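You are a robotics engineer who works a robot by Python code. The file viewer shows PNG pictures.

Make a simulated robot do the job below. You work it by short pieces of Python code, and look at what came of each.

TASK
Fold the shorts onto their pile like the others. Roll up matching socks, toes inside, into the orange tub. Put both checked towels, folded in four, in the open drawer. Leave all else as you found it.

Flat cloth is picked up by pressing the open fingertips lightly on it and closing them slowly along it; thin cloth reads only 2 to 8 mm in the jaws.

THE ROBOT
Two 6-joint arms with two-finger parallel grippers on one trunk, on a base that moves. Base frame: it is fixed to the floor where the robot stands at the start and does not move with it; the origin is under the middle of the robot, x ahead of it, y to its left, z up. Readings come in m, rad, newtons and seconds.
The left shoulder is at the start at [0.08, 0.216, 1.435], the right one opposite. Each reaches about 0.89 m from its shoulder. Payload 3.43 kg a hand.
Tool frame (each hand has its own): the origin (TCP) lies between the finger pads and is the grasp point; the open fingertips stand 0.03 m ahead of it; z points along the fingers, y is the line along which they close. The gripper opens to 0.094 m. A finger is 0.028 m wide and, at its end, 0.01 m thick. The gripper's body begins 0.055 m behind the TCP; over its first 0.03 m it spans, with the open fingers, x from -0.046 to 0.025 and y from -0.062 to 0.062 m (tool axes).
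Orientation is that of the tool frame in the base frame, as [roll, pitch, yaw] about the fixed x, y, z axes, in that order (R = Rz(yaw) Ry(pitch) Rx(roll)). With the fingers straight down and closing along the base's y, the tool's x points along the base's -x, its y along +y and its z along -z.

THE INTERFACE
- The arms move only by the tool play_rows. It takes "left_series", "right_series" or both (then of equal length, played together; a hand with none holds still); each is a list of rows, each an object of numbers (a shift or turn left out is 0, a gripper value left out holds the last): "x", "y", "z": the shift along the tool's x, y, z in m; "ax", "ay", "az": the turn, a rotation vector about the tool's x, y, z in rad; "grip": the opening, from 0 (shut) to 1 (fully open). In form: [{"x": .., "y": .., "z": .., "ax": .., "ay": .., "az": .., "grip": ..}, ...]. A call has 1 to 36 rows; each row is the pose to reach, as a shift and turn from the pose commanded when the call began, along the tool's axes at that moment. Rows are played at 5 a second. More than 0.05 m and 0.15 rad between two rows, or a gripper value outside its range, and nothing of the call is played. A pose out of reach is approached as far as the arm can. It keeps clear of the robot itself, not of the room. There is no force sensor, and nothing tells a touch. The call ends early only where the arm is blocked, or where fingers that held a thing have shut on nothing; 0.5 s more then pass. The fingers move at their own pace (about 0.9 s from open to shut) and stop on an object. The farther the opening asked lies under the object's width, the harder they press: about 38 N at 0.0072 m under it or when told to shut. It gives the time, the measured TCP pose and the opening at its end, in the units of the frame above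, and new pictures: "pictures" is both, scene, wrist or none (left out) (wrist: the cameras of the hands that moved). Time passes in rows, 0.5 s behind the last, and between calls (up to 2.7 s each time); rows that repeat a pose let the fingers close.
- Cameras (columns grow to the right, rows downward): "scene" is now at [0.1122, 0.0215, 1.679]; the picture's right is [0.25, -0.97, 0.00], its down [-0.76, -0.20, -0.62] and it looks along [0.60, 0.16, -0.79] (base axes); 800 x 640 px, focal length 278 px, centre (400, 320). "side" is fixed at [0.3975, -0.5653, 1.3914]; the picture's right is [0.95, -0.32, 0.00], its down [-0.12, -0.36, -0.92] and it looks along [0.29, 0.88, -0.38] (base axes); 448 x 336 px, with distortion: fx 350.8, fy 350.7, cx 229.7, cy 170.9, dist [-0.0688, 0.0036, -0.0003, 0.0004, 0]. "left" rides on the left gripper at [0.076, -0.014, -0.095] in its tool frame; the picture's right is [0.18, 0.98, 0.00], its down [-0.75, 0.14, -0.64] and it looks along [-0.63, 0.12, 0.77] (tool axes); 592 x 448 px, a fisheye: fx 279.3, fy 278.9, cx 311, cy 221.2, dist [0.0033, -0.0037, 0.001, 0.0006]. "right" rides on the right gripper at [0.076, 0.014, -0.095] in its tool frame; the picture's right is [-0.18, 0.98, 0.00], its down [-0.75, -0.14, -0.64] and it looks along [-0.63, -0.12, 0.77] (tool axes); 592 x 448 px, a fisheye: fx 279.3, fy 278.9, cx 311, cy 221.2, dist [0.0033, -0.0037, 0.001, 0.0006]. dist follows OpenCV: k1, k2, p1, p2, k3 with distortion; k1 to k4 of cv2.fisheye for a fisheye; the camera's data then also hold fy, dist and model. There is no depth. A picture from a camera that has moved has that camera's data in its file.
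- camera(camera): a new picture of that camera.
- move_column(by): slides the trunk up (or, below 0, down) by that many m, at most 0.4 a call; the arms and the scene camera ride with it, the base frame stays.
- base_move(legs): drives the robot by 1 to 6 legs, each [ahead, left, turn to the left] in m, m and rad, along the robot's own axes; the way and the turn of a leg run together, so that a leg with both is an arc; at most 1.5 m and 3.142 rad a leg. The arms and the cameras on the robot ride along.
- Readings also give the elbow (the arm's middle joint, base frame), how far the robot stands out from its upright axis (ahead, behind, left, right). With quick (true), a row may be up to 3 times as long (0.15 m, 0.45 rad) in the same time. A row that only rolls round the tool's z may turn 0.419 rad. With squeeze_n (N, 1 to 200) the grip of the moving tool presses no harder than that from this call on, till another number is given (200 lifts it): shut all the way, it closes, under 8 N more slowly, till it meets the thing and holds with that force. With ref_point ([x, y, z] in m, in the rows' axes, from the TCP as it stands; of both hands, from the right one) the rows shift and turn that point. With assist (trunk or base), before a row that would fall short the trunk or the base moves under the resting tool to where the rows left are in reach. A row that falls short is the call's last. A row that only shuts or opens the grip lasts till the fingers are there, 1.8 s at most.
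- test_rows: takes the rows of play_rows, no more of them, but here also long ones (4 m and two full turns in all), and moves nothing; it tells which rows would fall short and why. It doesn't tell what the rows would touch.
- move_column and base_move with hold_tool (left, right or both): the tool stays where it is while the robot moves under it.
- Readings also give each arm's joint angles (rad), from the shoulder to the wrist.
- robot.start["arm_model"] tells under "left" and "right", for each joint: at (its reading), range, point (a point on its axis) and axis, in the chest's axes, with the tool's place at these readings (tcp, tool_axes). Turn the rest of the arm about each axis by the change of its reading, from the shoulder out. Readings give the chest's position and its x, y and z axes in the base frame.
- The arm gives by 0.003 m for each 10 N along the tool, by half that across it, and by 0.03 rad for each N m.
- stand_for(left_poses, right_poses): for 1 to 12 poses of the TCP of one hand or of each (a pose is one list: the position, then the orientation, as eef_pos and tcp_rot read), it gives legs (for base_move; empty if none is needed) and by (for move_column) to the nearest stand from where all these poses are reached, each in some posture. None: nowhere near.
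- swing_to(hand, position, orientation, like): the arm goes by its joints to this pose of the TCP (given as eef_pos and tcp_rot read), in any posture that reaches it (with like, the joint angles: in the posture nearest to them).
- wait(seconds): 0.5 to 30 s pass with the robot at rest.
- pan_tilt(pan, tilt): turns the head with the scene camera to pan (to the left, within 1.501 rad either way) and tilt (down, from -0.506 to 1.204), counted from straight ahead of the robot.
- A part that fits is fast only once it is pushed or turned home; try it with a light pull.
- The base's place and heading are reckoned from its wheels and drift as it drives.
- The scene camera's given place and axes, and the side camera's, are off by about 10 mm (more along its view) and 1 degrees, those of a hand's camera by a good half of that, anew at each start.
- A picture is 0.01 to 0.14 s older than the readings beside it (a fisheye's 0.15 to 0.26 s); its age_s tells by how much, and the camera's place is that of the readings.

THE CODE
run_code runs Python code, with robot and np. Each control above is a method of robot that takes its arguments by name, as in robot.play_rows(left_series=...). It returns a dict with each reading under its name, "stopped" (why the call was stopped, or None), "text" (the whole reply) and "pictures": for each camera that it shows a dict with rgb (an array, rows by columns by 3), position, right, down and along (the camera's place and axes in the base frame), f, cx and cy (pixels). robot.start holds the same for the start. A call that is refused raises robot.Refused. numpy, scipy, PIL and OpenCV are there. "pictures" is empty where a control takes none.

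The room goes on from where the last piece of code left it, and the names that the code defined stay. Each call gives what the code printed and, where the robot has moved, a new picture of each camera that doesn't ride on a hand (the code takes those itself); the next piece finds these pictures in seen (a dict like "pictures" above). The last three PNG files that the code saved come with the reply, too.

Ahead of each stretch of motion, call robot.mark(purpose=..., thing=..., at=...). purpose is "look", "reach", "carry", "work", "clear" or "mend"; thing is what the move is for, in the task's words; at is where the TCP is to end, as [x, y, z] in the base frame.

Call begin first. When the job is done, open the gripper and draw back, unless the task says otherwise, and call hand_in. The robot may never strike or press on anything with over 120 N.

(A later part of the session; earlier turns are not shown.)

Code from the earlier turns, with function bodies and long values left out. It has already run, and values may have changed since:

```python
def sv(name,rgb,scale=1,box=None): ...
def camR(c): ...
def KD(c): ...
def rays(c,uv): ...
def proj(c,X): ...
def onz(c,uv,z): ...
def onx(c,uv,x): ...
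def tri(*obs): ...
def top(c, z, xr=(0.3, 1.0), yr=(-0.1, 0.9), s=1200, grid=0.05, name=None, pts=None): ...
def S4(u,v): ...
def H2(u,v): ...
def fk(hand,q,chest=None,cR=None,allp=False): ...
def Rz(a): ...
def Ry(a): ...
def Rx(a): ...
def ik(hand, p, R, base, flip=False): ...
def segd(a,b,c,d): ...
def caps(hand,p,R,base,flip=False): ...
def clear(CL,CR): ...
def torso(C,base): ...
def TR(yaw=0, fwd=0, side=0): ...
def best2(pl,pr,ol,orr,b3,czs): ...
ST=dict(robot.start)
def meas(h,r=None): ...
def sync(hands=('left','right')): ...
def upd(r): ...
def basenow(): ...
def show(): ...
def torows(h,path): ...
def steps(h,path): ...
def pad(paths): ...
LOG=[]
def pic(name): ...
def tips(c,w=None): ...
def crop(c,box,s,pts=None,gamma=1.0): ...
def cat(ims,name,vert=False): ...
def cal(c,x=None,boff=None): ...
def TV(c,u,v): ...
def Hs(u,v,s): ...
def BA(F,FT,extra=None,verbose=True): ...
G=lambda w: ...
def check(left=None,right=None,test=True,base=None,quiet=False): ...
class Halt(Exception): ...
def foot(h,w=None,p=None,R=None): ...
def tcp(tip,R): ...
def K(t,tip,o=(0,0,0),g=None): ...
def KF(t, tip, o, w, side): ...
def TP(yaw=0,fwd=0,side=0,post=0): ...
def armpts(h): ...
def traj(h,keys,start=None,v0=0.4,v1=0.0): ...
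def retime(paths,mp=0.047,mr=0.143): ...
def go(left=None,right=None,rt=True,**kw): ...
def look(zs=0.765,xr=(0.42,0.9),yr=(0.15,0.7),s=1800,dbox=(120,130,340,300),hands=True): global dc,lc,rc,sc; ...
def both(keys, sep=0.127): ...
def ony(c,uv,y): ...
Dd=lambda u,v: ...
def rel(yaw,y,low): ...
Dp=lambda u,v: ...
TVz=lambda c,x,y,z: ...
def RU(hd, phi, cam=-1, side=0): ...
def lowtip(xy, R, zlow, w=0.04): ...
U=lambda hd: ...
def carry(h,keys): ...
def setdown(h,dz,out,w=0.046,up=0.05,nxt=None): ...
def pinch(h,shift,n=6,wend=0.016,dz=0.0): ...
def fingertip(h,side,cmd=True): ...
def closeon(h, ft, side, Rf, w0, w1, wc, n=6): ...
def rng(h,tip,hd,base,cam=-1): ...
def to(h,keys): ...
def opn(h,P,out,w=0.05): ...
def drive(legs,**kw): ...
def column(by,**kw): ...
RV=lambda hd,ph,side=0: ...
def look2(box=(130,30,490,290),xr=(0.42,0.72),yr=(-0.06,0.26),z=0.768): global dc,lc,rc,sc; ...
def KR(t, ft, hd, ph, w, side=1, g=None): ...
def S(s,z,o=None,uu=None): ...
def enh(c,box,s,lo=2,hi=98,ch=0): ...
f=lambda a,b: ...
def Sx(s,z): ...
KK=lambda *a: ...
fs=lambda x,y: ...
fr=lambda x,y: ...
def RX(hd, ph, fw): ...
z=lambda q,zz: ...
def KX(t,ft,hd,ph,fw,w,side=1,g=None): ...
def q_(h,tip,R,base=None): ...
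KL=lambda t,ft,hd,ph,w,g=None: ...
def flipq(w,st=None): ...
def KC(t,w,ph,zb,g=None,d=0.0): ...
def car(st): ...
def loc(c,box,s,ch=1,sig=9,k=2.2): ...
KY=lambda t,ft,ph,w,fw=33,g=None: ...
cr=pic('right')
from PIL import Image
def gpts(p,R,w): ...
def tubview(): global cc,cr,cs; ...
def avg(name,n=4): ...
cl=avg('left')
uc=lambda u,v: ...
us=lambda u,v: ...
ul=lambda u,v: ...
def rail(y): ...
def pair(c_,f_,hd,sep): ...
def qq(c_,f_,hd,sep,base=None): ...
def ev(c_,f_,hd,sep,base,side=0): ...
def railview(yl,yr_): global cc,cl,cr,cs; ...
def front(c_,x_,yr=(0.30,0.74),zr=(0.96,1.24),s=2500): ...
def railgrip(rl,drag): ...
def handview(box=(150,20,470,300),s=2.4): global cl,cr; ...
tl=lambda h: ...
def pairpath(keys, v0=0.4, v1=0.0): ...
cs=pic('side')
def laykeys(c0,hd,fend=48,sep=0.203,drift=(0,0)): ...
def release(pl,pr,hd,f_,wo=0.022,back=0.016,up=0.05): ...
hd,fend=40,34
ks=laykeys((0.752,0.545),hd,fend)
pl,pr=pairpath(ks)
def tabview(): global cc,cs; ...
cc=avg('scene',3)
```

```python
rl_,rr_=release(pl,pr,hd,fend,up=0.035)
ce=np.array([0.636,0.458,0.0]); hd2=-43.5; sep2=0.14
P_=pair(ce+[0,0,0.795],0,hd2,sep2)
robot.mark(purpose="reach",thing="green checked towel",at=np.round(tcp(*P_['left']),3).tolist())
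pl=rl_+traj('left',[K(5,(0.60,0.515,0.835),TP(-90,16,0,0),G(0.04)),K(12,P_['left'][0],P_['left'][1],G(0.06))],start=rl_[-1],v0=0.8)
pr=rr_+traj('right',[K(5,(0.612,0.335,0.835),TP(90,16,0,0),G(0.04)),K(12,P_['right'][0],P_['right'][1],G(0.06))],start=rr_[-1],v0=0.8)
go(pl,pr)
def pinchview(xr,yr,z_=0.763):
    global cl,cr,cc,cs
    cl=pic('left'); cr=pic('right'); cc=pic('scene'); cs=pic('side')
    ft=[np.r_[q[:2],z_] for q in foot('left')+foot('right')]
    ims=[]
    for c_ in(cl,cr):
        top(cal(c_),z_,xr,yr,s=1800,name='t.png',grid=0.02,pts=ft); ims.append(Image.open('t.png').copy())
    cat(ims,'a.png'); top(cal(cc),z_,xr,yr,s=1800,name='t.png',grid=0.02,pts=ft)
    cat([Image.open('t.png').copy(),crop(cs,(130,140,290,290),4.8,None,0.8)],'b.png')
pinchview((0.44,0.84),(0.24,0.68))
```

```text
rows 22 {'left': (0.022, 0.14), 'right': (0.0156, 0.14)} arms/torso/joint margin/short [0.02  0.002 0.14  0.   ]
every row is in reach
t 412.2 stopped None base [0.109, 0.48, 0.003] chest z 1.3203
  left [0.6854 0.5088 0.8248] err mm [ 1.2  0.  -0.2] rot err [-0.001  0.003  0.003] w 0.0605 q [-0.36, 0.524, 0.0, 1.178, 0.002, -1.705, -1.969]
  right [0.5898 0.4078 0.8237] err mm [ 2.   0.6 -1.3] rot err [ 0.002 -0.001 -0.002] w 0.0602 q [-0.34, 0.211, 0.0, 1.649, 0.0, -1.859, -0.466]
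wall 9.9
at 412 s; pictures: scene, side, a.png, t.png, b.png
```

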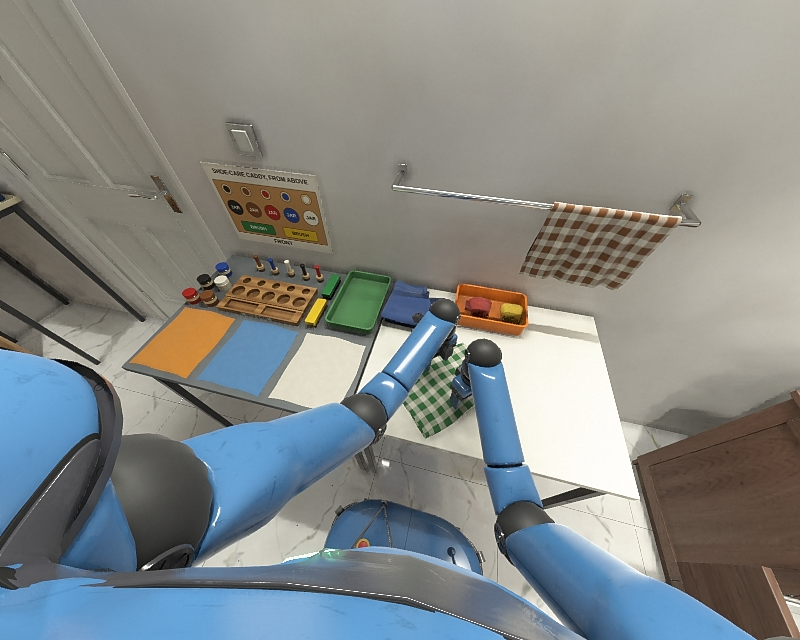

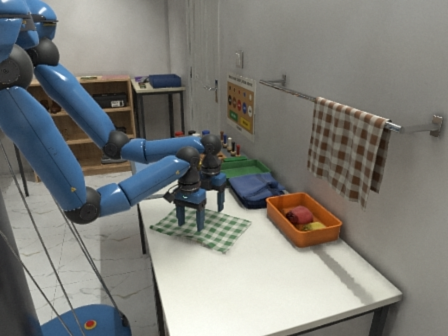

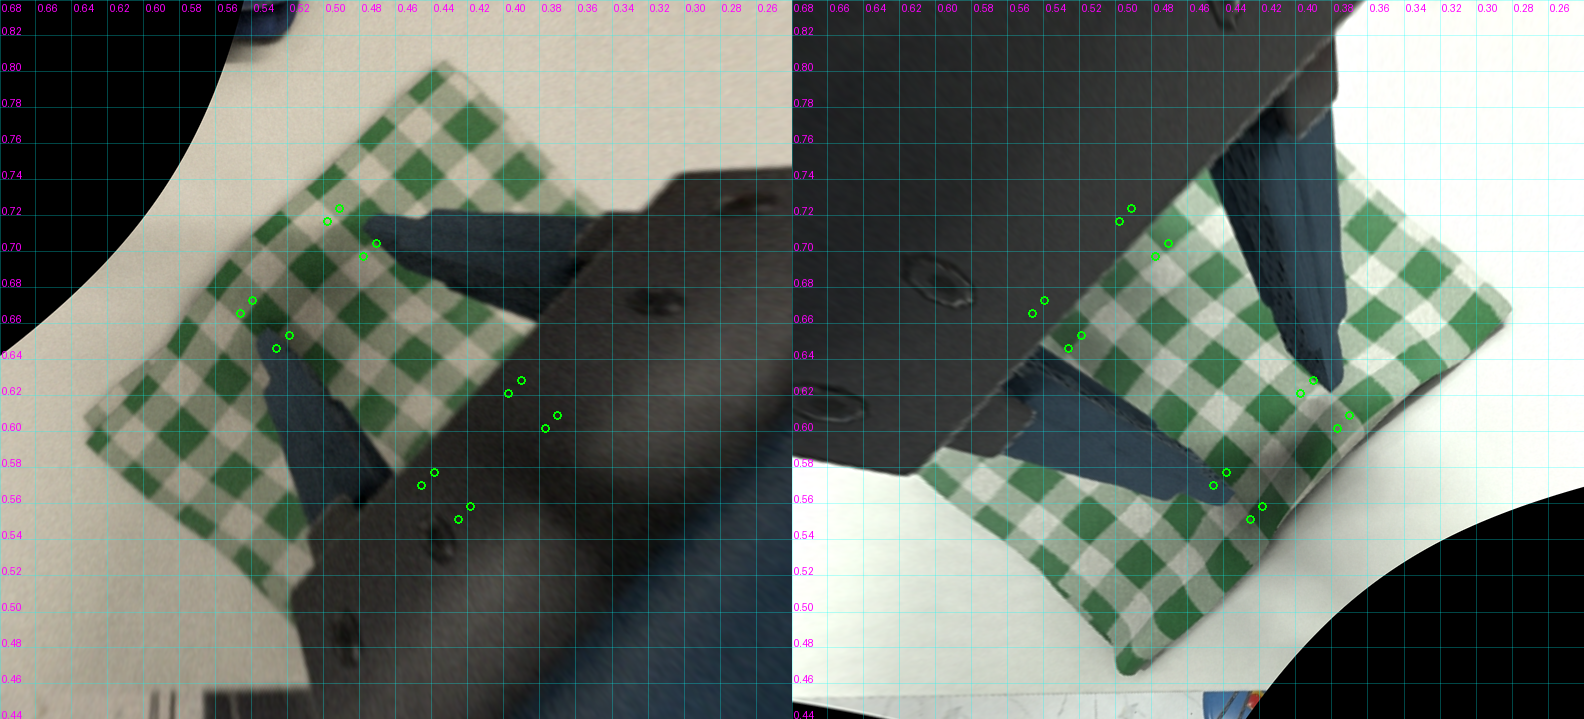

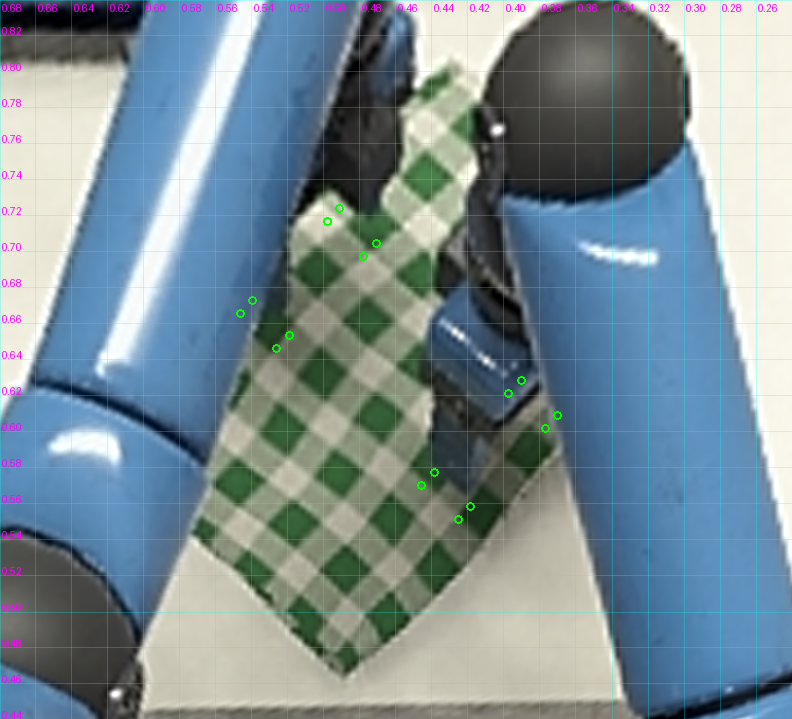

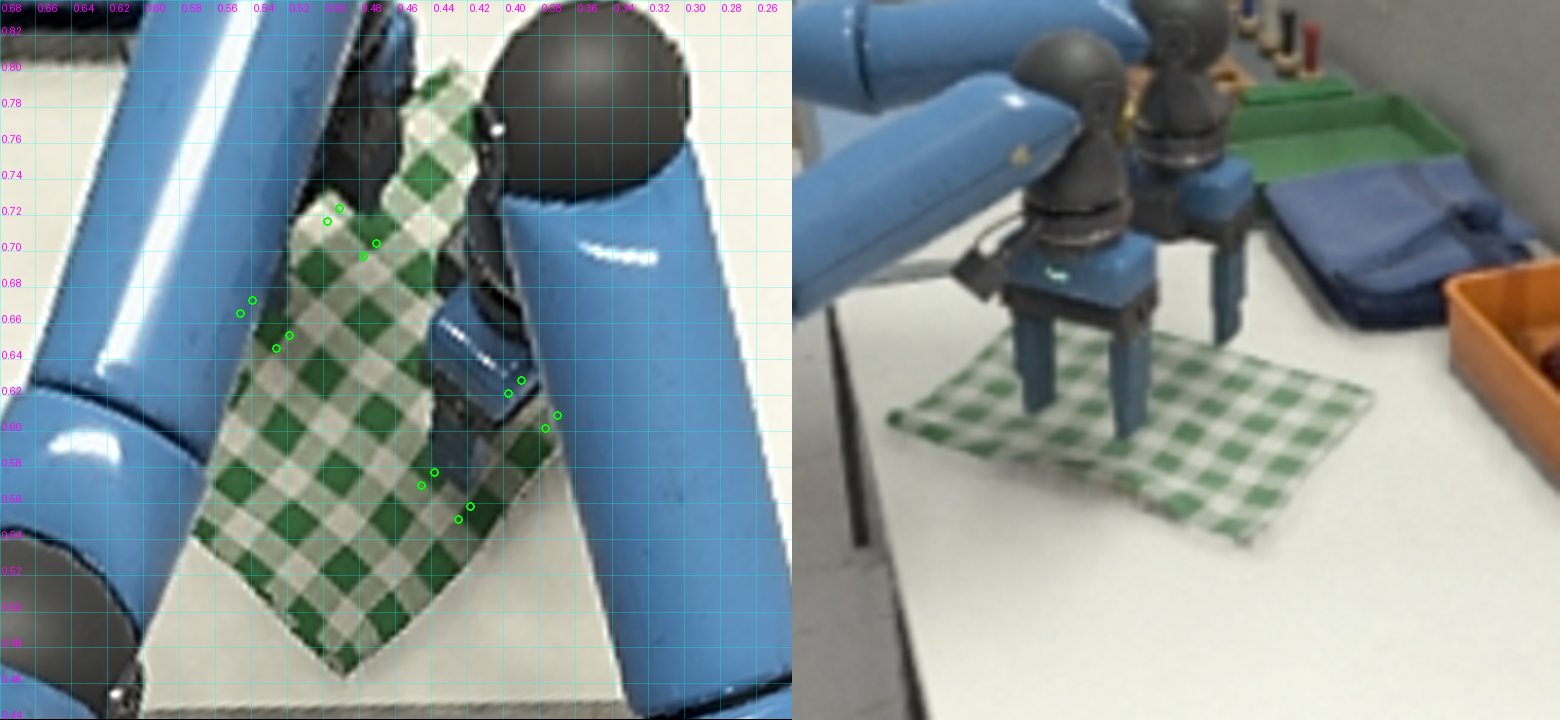

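```python
def ridge(ce,hd2,sep2,zl=0.762,zr=0.7628,w0=0.06):
    P_=pair(np.r_[ce[:2],0],0,hd2,sep2); out=[]
    for h,z_ in(('left',zl),('right',zr)):
        tip,R=P_[h]; a_=traj(h,[K(4,tip+[0,0,z_],R,G(w0))]); q=a_[-1][0]
        a_+=[(q,R,G(w_)) for w_ in np.linspace(w0,0.016,8)[1:]]+[(q,R,G(0.016)),(q,R,0.0)]
        out.append(a_)
    return out
u_=np.array([np.cos(np.radians(hd2)),np.sin(np.radians(hd2)),0]); ce=ce-0.003*u_
pl,pr=ridge(ce,hd2,sep2)
robot.mark(purpose="work",thing="green checked towel",at=np.round(pl[-1][0],3).tolist())
go(pl,pr,squeeze_n=20); tabview()
```

```text
rows 13 {'left': (0.0112, 0.0), 'right': (0.0109, 0.0)} arms/torso/joint margin/short [0.02  0.061 0.163 0.   ]
every row is in reach
t 423.9 stopped None base [0.109, 0.48, 0.003] chest z 1.3204
  left [0.6829 0.5102 0.7931] err mm [ 0.9 -0.6  1.1] rot err [ 0.     0.    -0.002] w 0.0035 q [-0.36, 0.517, 0.0, 1.089, 0.002, -1.606, -1.976]
  right [0.5872 0.4103 0.7922] err mm [ 1.6  1.  -0.6] rot err [ 0.001 -0.003 -0.002] w 0.011 q [-0.349, 0.195, 0.0, 1.571, 0.0, -1.763, -0.461]
wall 43.2
at 424 s; pictures: scene, side, a.png, b.png
```

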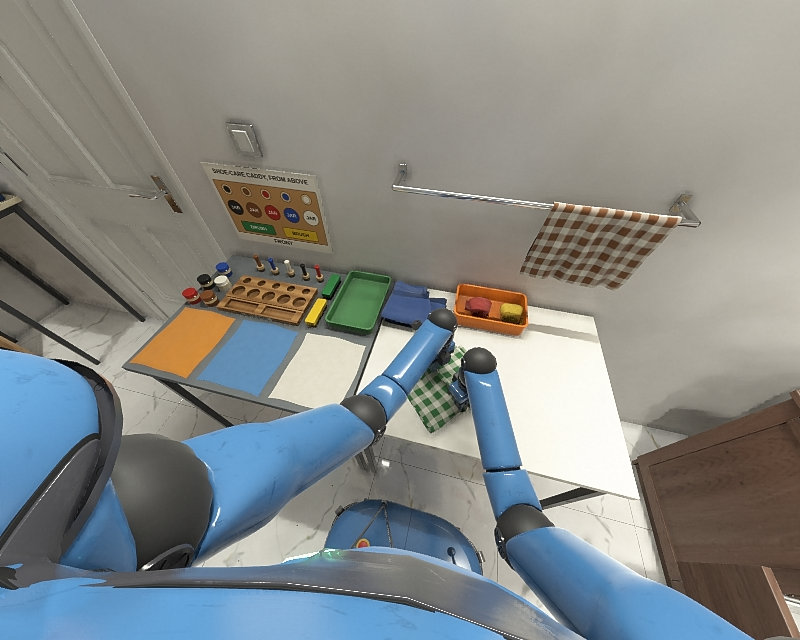

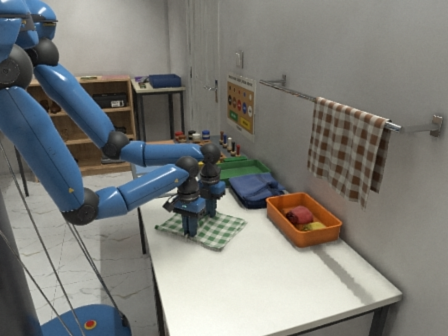

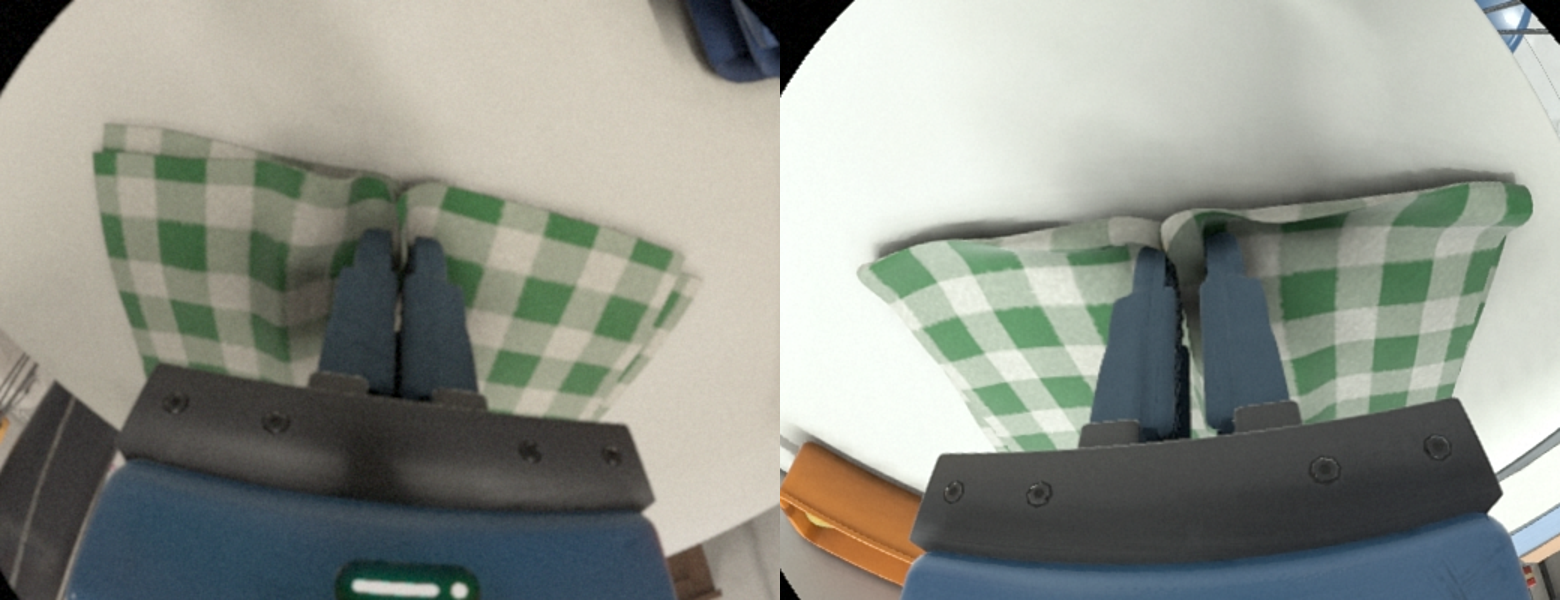

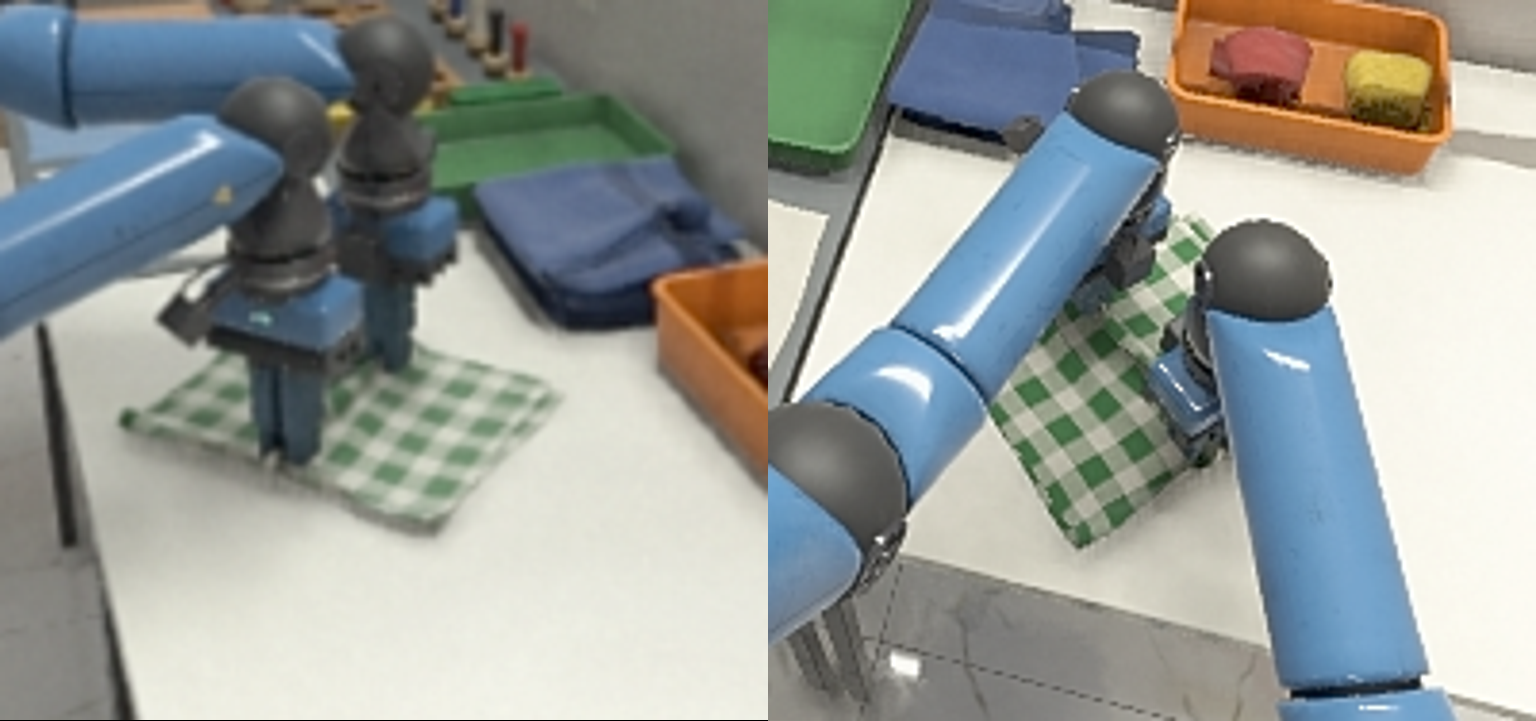

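```python
cl=avg('left',4); cr=avg('right',4)
cat([crop(cl,(80,60,530,290),3.4,None,0.8),crop(cr,(70,90,560,300),3.12,None,0.8)],'a.png',vert=True)
cat([loc(cl,(240,90,380,200),5.5),loc(cr,(240,110,380,220),5.5)],'b.png')
pinchview((0.44,0.84),(0.24,0.68)); import os; os.replace('a.png','c.png'); 
cl=avg('left',4); cr=avg('right',4)
cat([crop(cl,(80,60,530,290),3.4,None,0.8),crop(cr,(70,90,560,300),3.12,None,0.8)],'a.png',vert=True)
cat([loc(cl,(240,90,380,200),5.5),loc(cr,(240,110,380,220),5.5)],'b.png')
Image.open('c.png').copy().save('c.png'); print(ST['left_gripper_width'],ST['right_gripper_width'])
```

```text
0.0035 0.011
at 424 s; pictures: a.png, b.png, c.png
```

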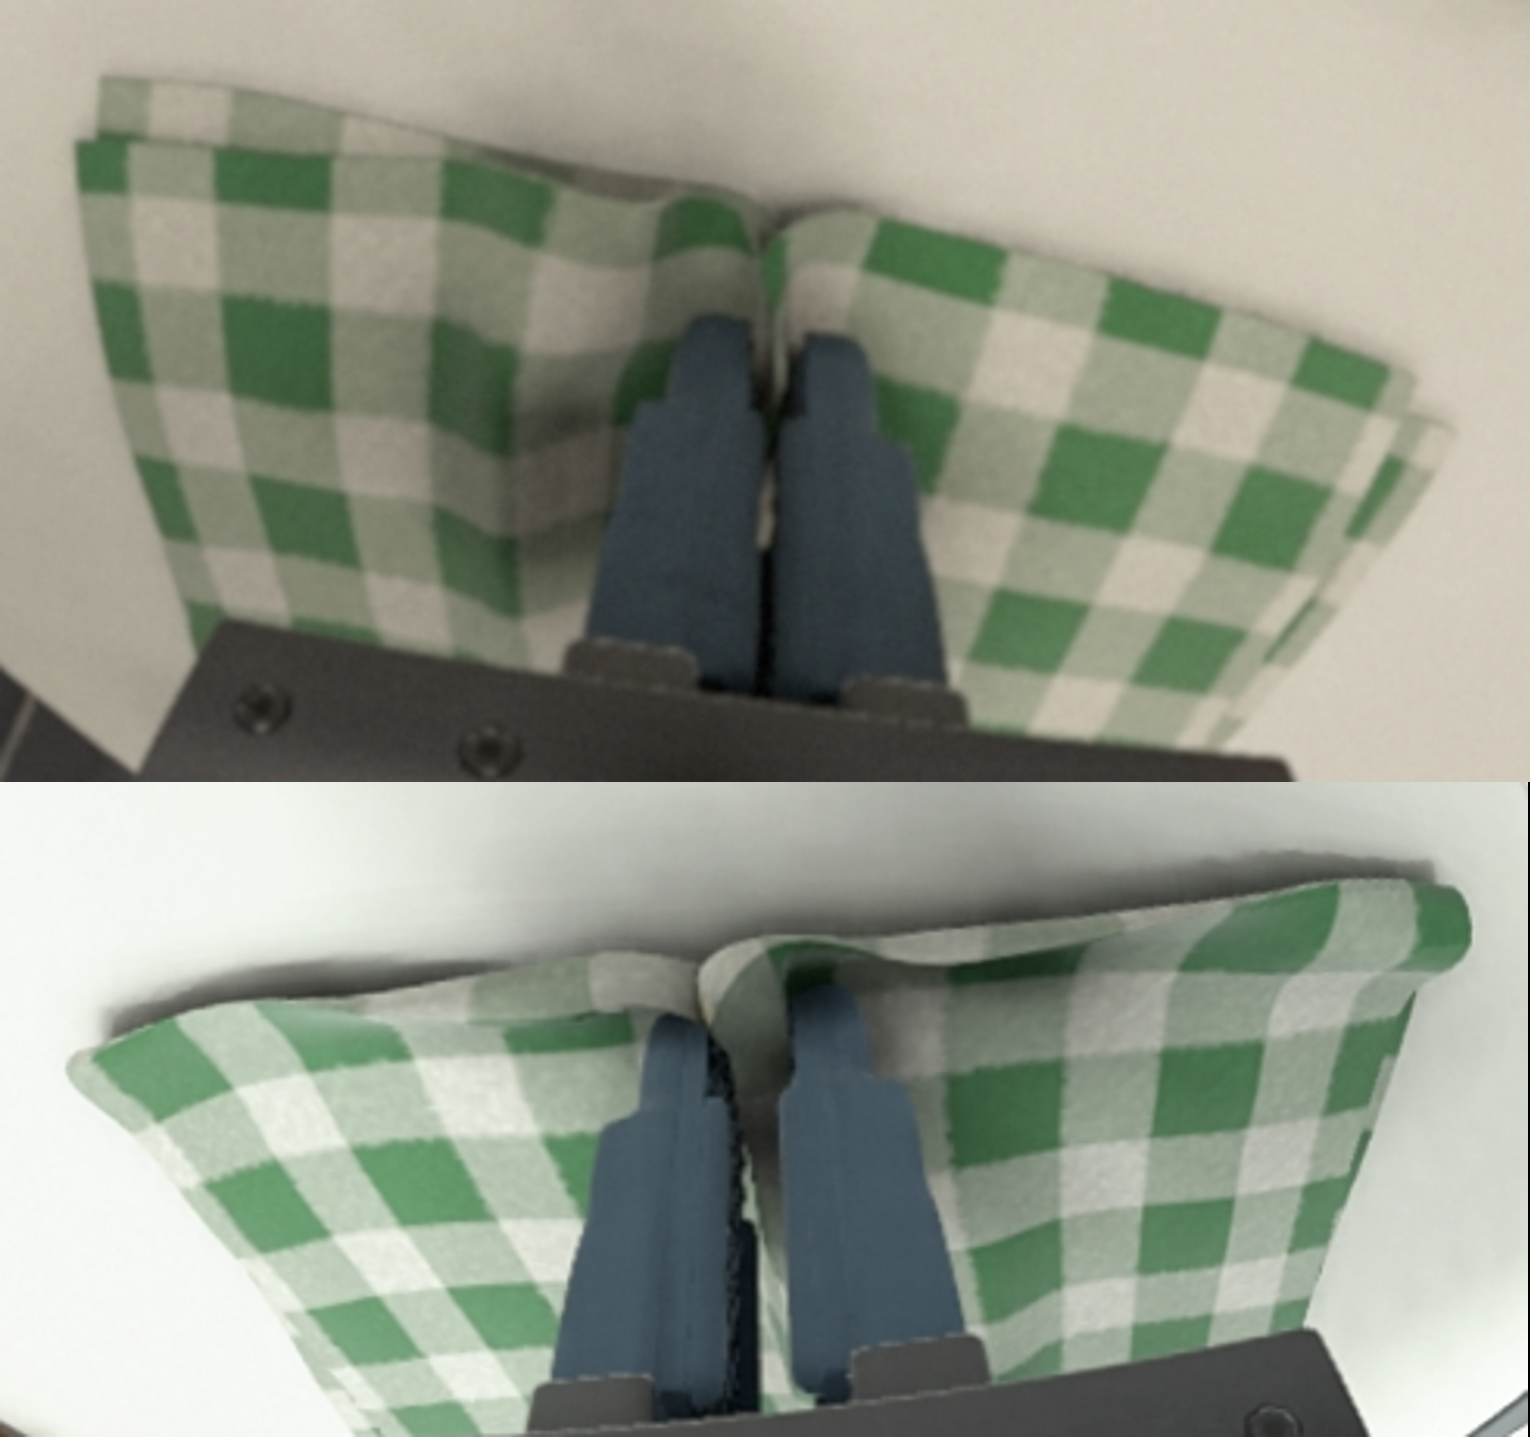

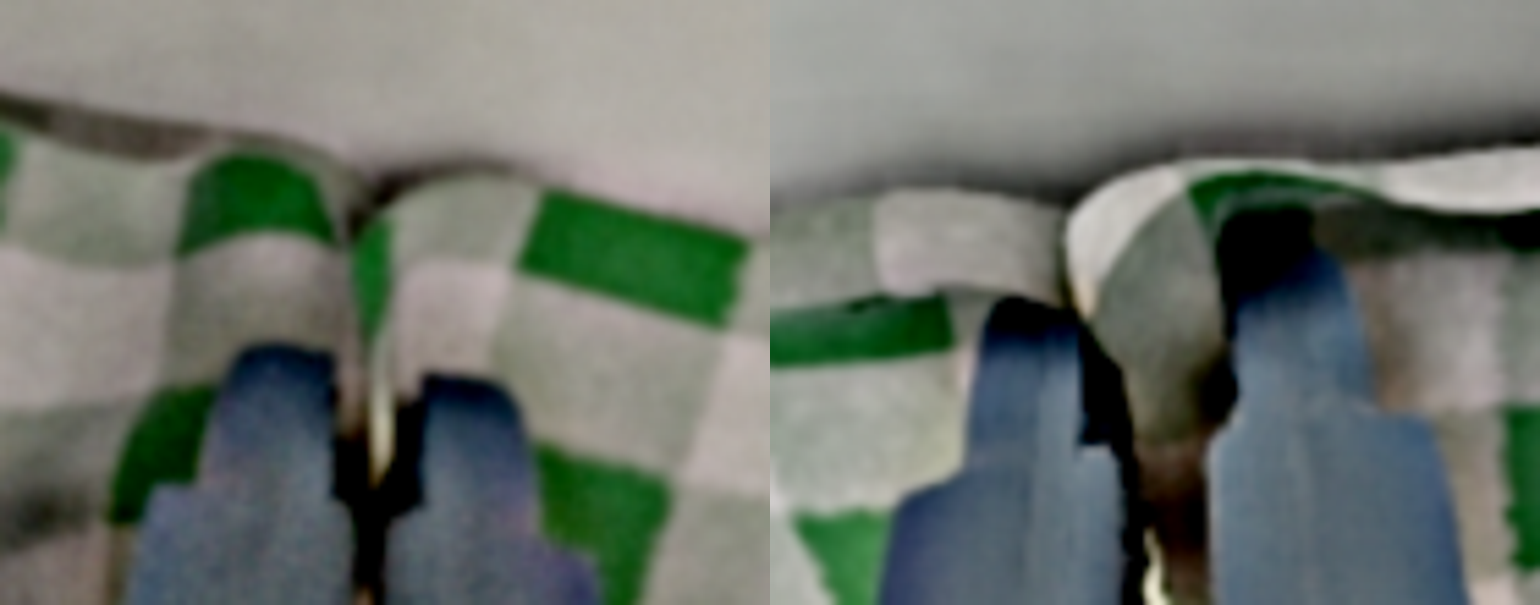

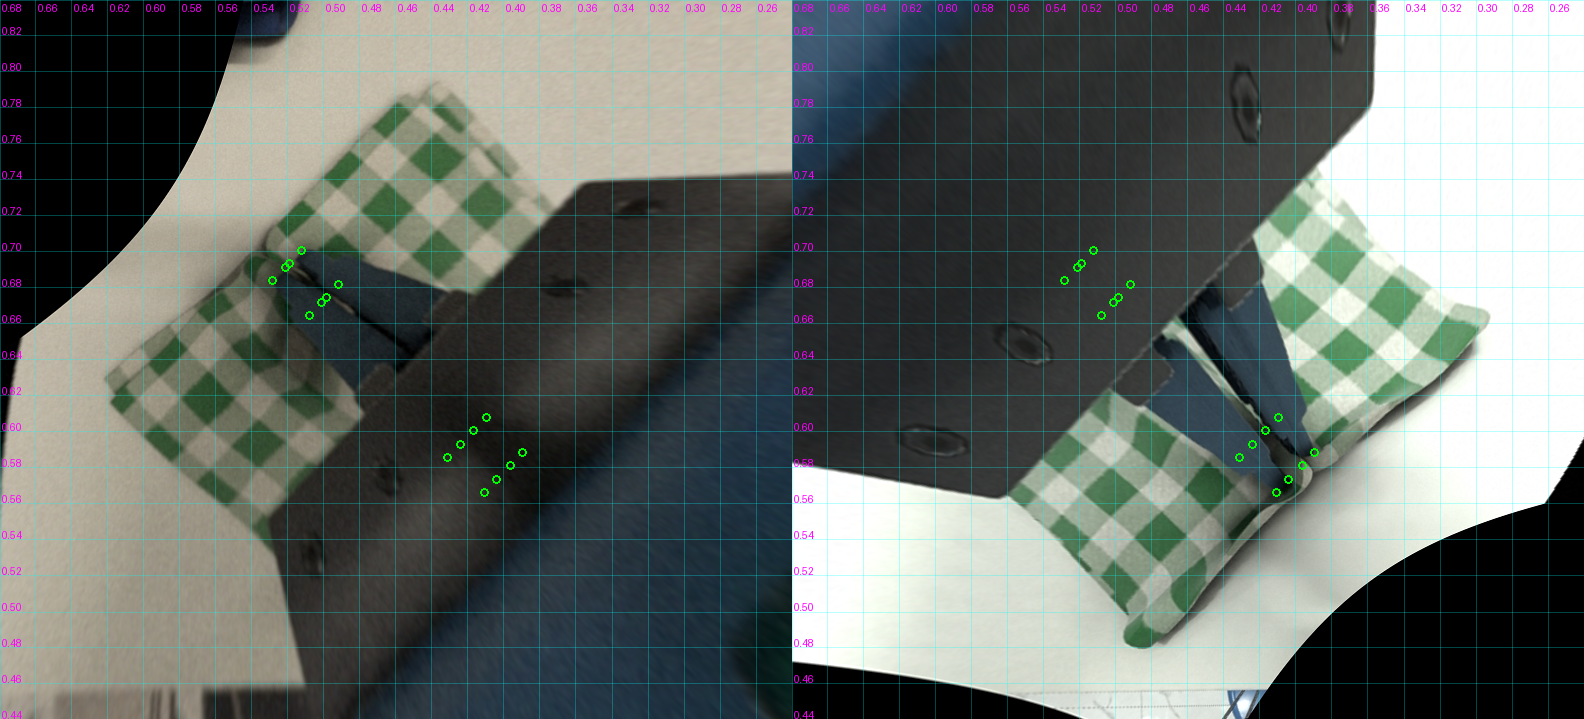

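```python
ce2=(tl('left')+tl('right'))/2
pl,pr=pairpath([(6,ce2+[0,0,0.06],0,hd2,sep2,0.0)],v1=0.5)
robot.mark(purpose="work",thing="green checked towel",at=np.round(pl[-1][0]+[0,0,0.11],3).tolist())
go(pl,pr); tabview()
```

```text
rows 6 {'left': (0.0126, 0.0), 'right': (0.0124, 0.0)} arms/torso/joint margin/short [0.02  0.061 0.061 0.   ]
every row is in reach
t 425.5 stopped None base [0.109, 0.48, 0.003] chest z 1.3203
  left [0.6832 0.5107 0.8528] err mm [ 1.2 -0.1  0.4] rot err [-0.001  0.002 -0.002] w 0.0032 q [-0.358, 0.518, 0.0, 1.274, 0.002, -1.794, -1.976]
  right [0.5877 0.4103 0.851 ] err mm [ 2.1  1.  -1.4] rot err [ 0.001 -0.003 -0.002] w 0.011 q [-0.349, 0.222, 0.0, 1.723, 0.0, -1.939, -0.459]
wall 7.6
at 426 s; pictures: scene, side, a.png, b.png
```

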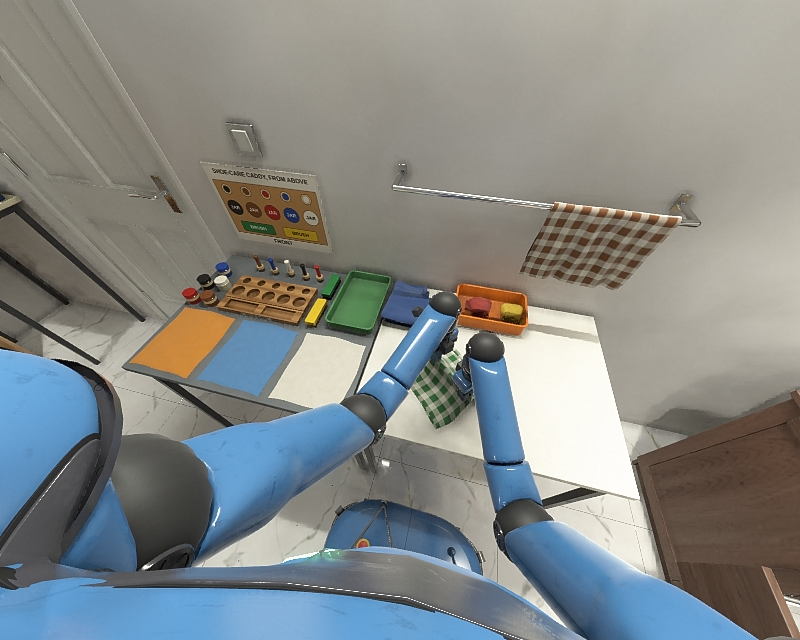

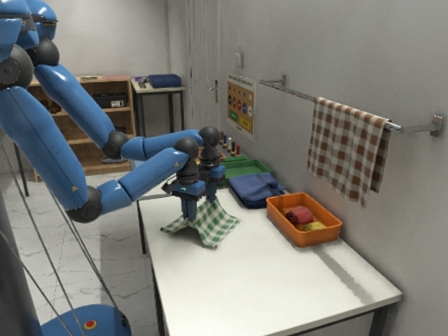

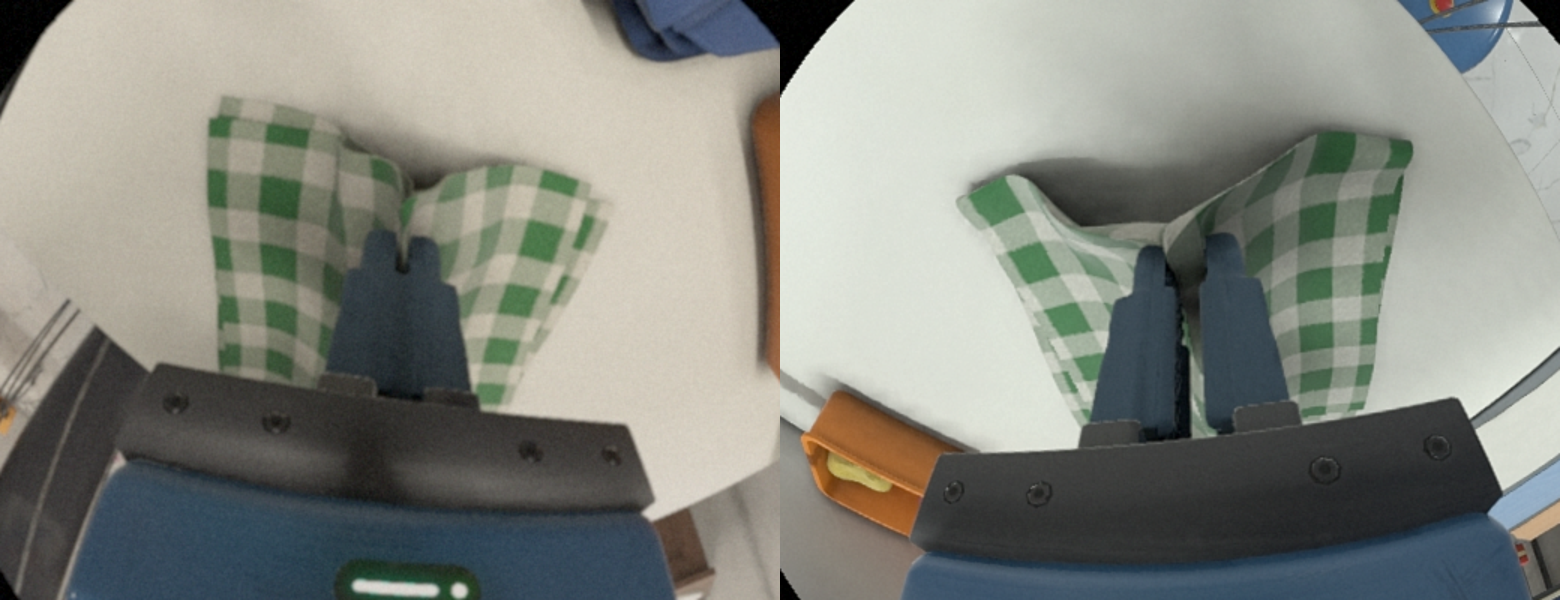

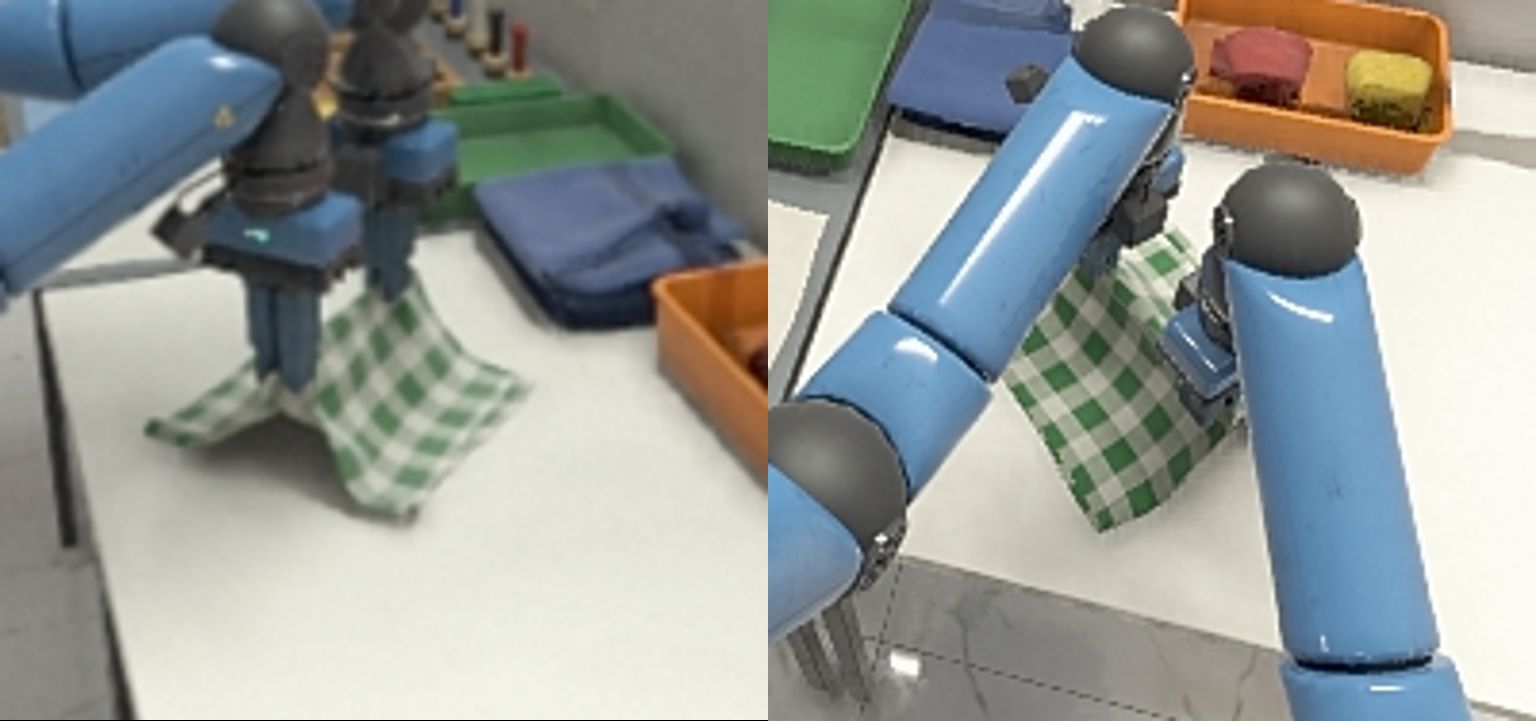

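```python
pl,pr=pairpath([(4,ce2+[0.002,0,0.115],15,-38,sep2,0.0),(8,(0.645,0.465,0.92),30,-22,sep2,0.0),(13,(0.65,0.475,0.945),40,0,sep2,0.0)],v0=0.8)
robot.mark(purpose="carry",thing="green checked towel",at=np.round(pl[-1][0],3).tolist())
go(pl,pr); tabview()
robot.mark(purpose="look",thing="open drawer",at=np.round(pl[-1][0],3).tolist())
r=upd(robot.pan_tilt(pan=-1.25,tilt=0.85)); print(r['text'][-900:])
```

```text
rows 13 {'left': (0.0146, 0.111), 'right': (0.0142, 0.111)} arms/torso/joint margin/short [0.02  0.038 0.02  0.   ]
every row is in reach
t 428.6 stopped None base [0.109, 0.48, 0.003] chest z 1.3203
  left [0.6317 0.5446 0.9678] err mm [ 1.  -0.4 -0.2] rot err [-0.004 -0.003  0.001] w 0.003 q [-0.45, 0.094, 0.0, 2.121, -0.283, -1.566, -1.215]
  right [0.6321 0.4057 0.9664] err mm [ 1.4  0.7 -1.6] rot err [ 0.002 -0.001 -0.   ] w 0.0095 q [-0.422, 0.082, 0.0, 2.133, -0.269, -1.56, -1.234]
wall 16.7
time: 431.6
left_eef_pos: [0.632, 0.5446, 0.9683]
left_tcp_rot: [2.442, 0.004, 1.571]
left_gripper_width: 0.003
left_joint angles: [-0.45, 0.096, 0.0, 2.121, -0.281, -1.567, -1.216]
left_elbow: [0.2511, 0.664, 0.963]
right_eef_pos: [0.632, 0.4056, 0.9663]
right_tcp_rot: [-2.442, 0.002, -1.573]
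right_gripper_width: 0.0095
right_joint angles: [-0.422, 0.082, 0.0, 2.133, -0.269, -1.562, -1.232]
right_elbow: [0.248, 0.292, 0.962]
trunk travel left (down, up): [-0.652, 0.188]
robot x, y, heading: [0.109, 0.48, 0.003]
stands out: [0.56, 0.39, 0.35, 0.35]
chest position: [0.1072, 0.4795, 1.3203]
chest axes: [[1.0, 0.0025, -0.0002], [-0.0025, 1.0, 0.0], [0.0002, 0.0, 1.0]]
head pan, tilt: [-1.25, 0.85]
at 432 s; pictures: scene, side, a.png, b.png
```

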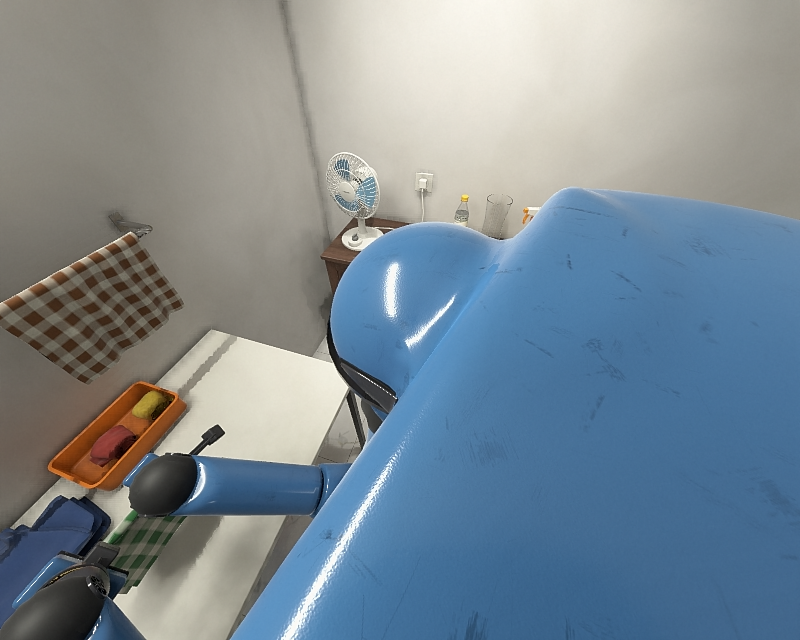

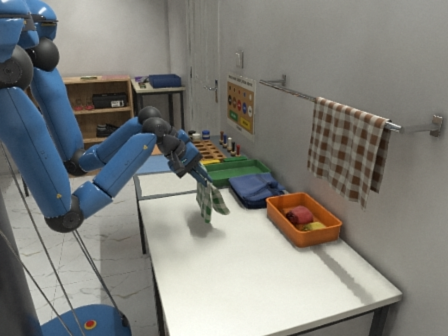

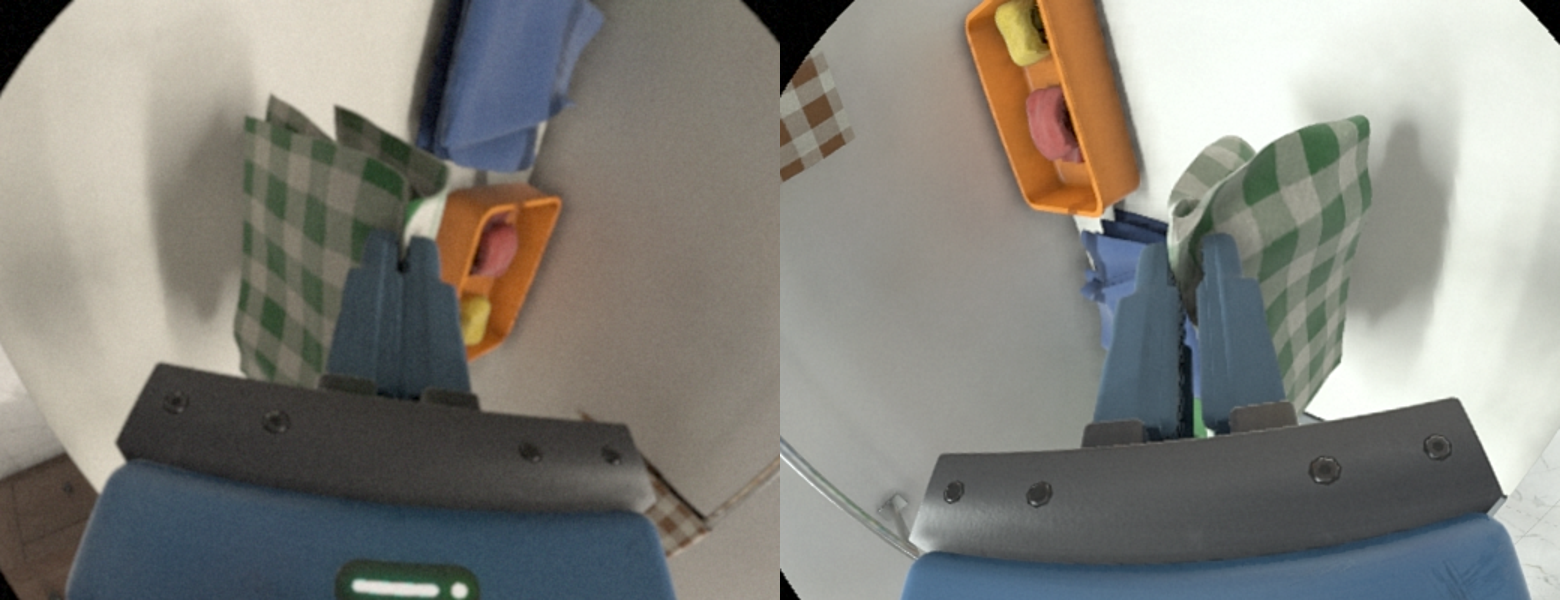

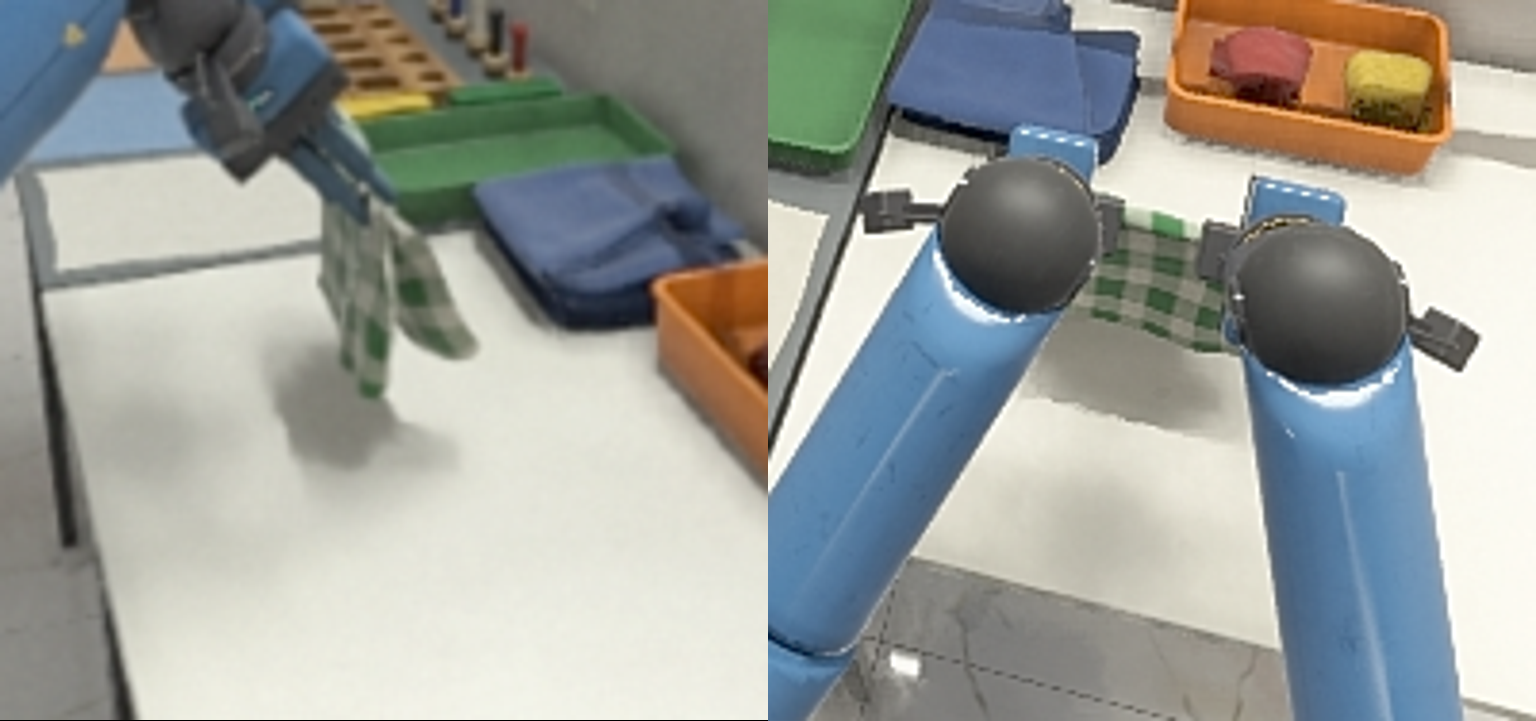

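```python
dr=np.array([[0.05,-0.42,0.7]])
seenb={}
for i,c_ in enumerate(LOG):
    if c_['name']=='side': continue
    uv=proj(cal(c_),dr)[0]; dz=((dr[0]-c_['position'])@c_['along'])/np.linalg.norm(dr[0]-c_['position'])
    H_,W_=np.asarray(c_['rgb']).shape[:2]
    if dz>0.3 and -60<uv[0]<W_+60 and -40<uv[1]<H_+40:
        key=(c_['name'],tuple(np.round(c_['base'],2)),tuple(np.round(c_['along'],1)))
        if key not in seenb: seenb[key]=i; print(i,c_['name'],c_['t'],c_['base'],uv.round(),round(np.linalg.norm(dr[0]-c_['position']),2))
print(len(LOG))
```

```text
39 left 34.4 [0.1912, 0.5105, -0.001] [ 88. 359.] 1.1
81 left 92.3 [0.2095, 0.1566, -0.003] [ 48. 173.] 1.01
104 right 128.4 [0.2088, 0.4762, -0.002] [ 14. 275.] 0.69
111 right 132.2 [0.2088, 0.4762, -0.002] [ -9. 312.] 0.69
114 right 137.5 [0.2088, 0.4762, -0.002] [ 68. 205.] 0.76
156 right 206.8 [0.2088, 0.4762, -0.002] [168.  -3.] 0.8
191 right 270.4 [0.2088, 0.4762, -0.002] [-26. 264.] 0.79
216 right 313.2 [0.2088, 0.4762, -0.002] [ 52. 328.] 0.99
219 right 320.7 [0.2088, 0.4762, -0.002] [ 65. 174.] 1.0
323 left 412.2 [0.109, 0.48, 0.003] [301. 413.] 1.22
351 left 425.5 [0.109, 0.48, 0.003] [303. 407.] 1.23
355 left 428.6 [0.109, 0.48, 0.003] [ 82. 431.] 1.21
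359
at 432 s; pictures: none, as the robot has not moved
```

```python
c0_=dict(robot.start['pictures']['scene']); c0_['name']='scene'
cat([crop(LOG[i],(0,0,592,448),1.3,None,0.7) for i in(81,114)],'a.png')
cat([crop(LOG[i],(0,0,592,448),1.3,None,0.7) for i in(104,219)],'b.png')
crop(c0_,(400,200,800,640),2.4,None,0.7).save('c.png')
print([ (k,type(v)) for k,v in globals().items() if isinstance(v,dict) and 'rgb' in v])
```

```text
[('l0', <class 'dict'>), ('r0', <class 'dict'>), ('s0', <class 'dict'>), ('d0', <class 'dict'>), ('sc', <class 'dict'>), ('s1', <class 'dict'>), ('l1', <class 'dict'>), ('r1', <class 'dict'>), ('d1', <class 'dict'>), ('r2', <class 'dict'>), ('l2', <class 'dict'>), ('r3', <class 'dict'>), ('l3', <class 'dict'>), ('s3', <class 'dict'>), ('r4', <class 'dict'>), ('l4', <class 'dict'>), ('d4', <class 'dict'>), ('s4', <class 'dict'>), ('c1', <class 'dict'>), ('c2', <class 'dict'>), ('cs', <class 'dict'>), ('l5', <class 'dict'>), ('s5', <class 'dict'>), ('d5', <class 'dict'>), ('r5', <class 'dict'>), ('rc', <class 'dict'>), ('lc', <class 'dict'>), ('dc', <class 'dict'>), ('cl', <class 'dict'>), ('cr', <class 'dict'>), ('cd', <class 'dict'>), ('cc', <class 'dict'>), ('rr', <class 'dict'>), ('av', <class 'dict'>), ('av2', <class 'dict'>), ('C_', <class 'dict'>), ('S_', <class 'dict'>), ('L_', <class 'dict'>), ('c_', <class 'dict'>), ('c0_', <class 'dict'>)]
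at 432 s; pictures: a.png, b.png, c.png
```

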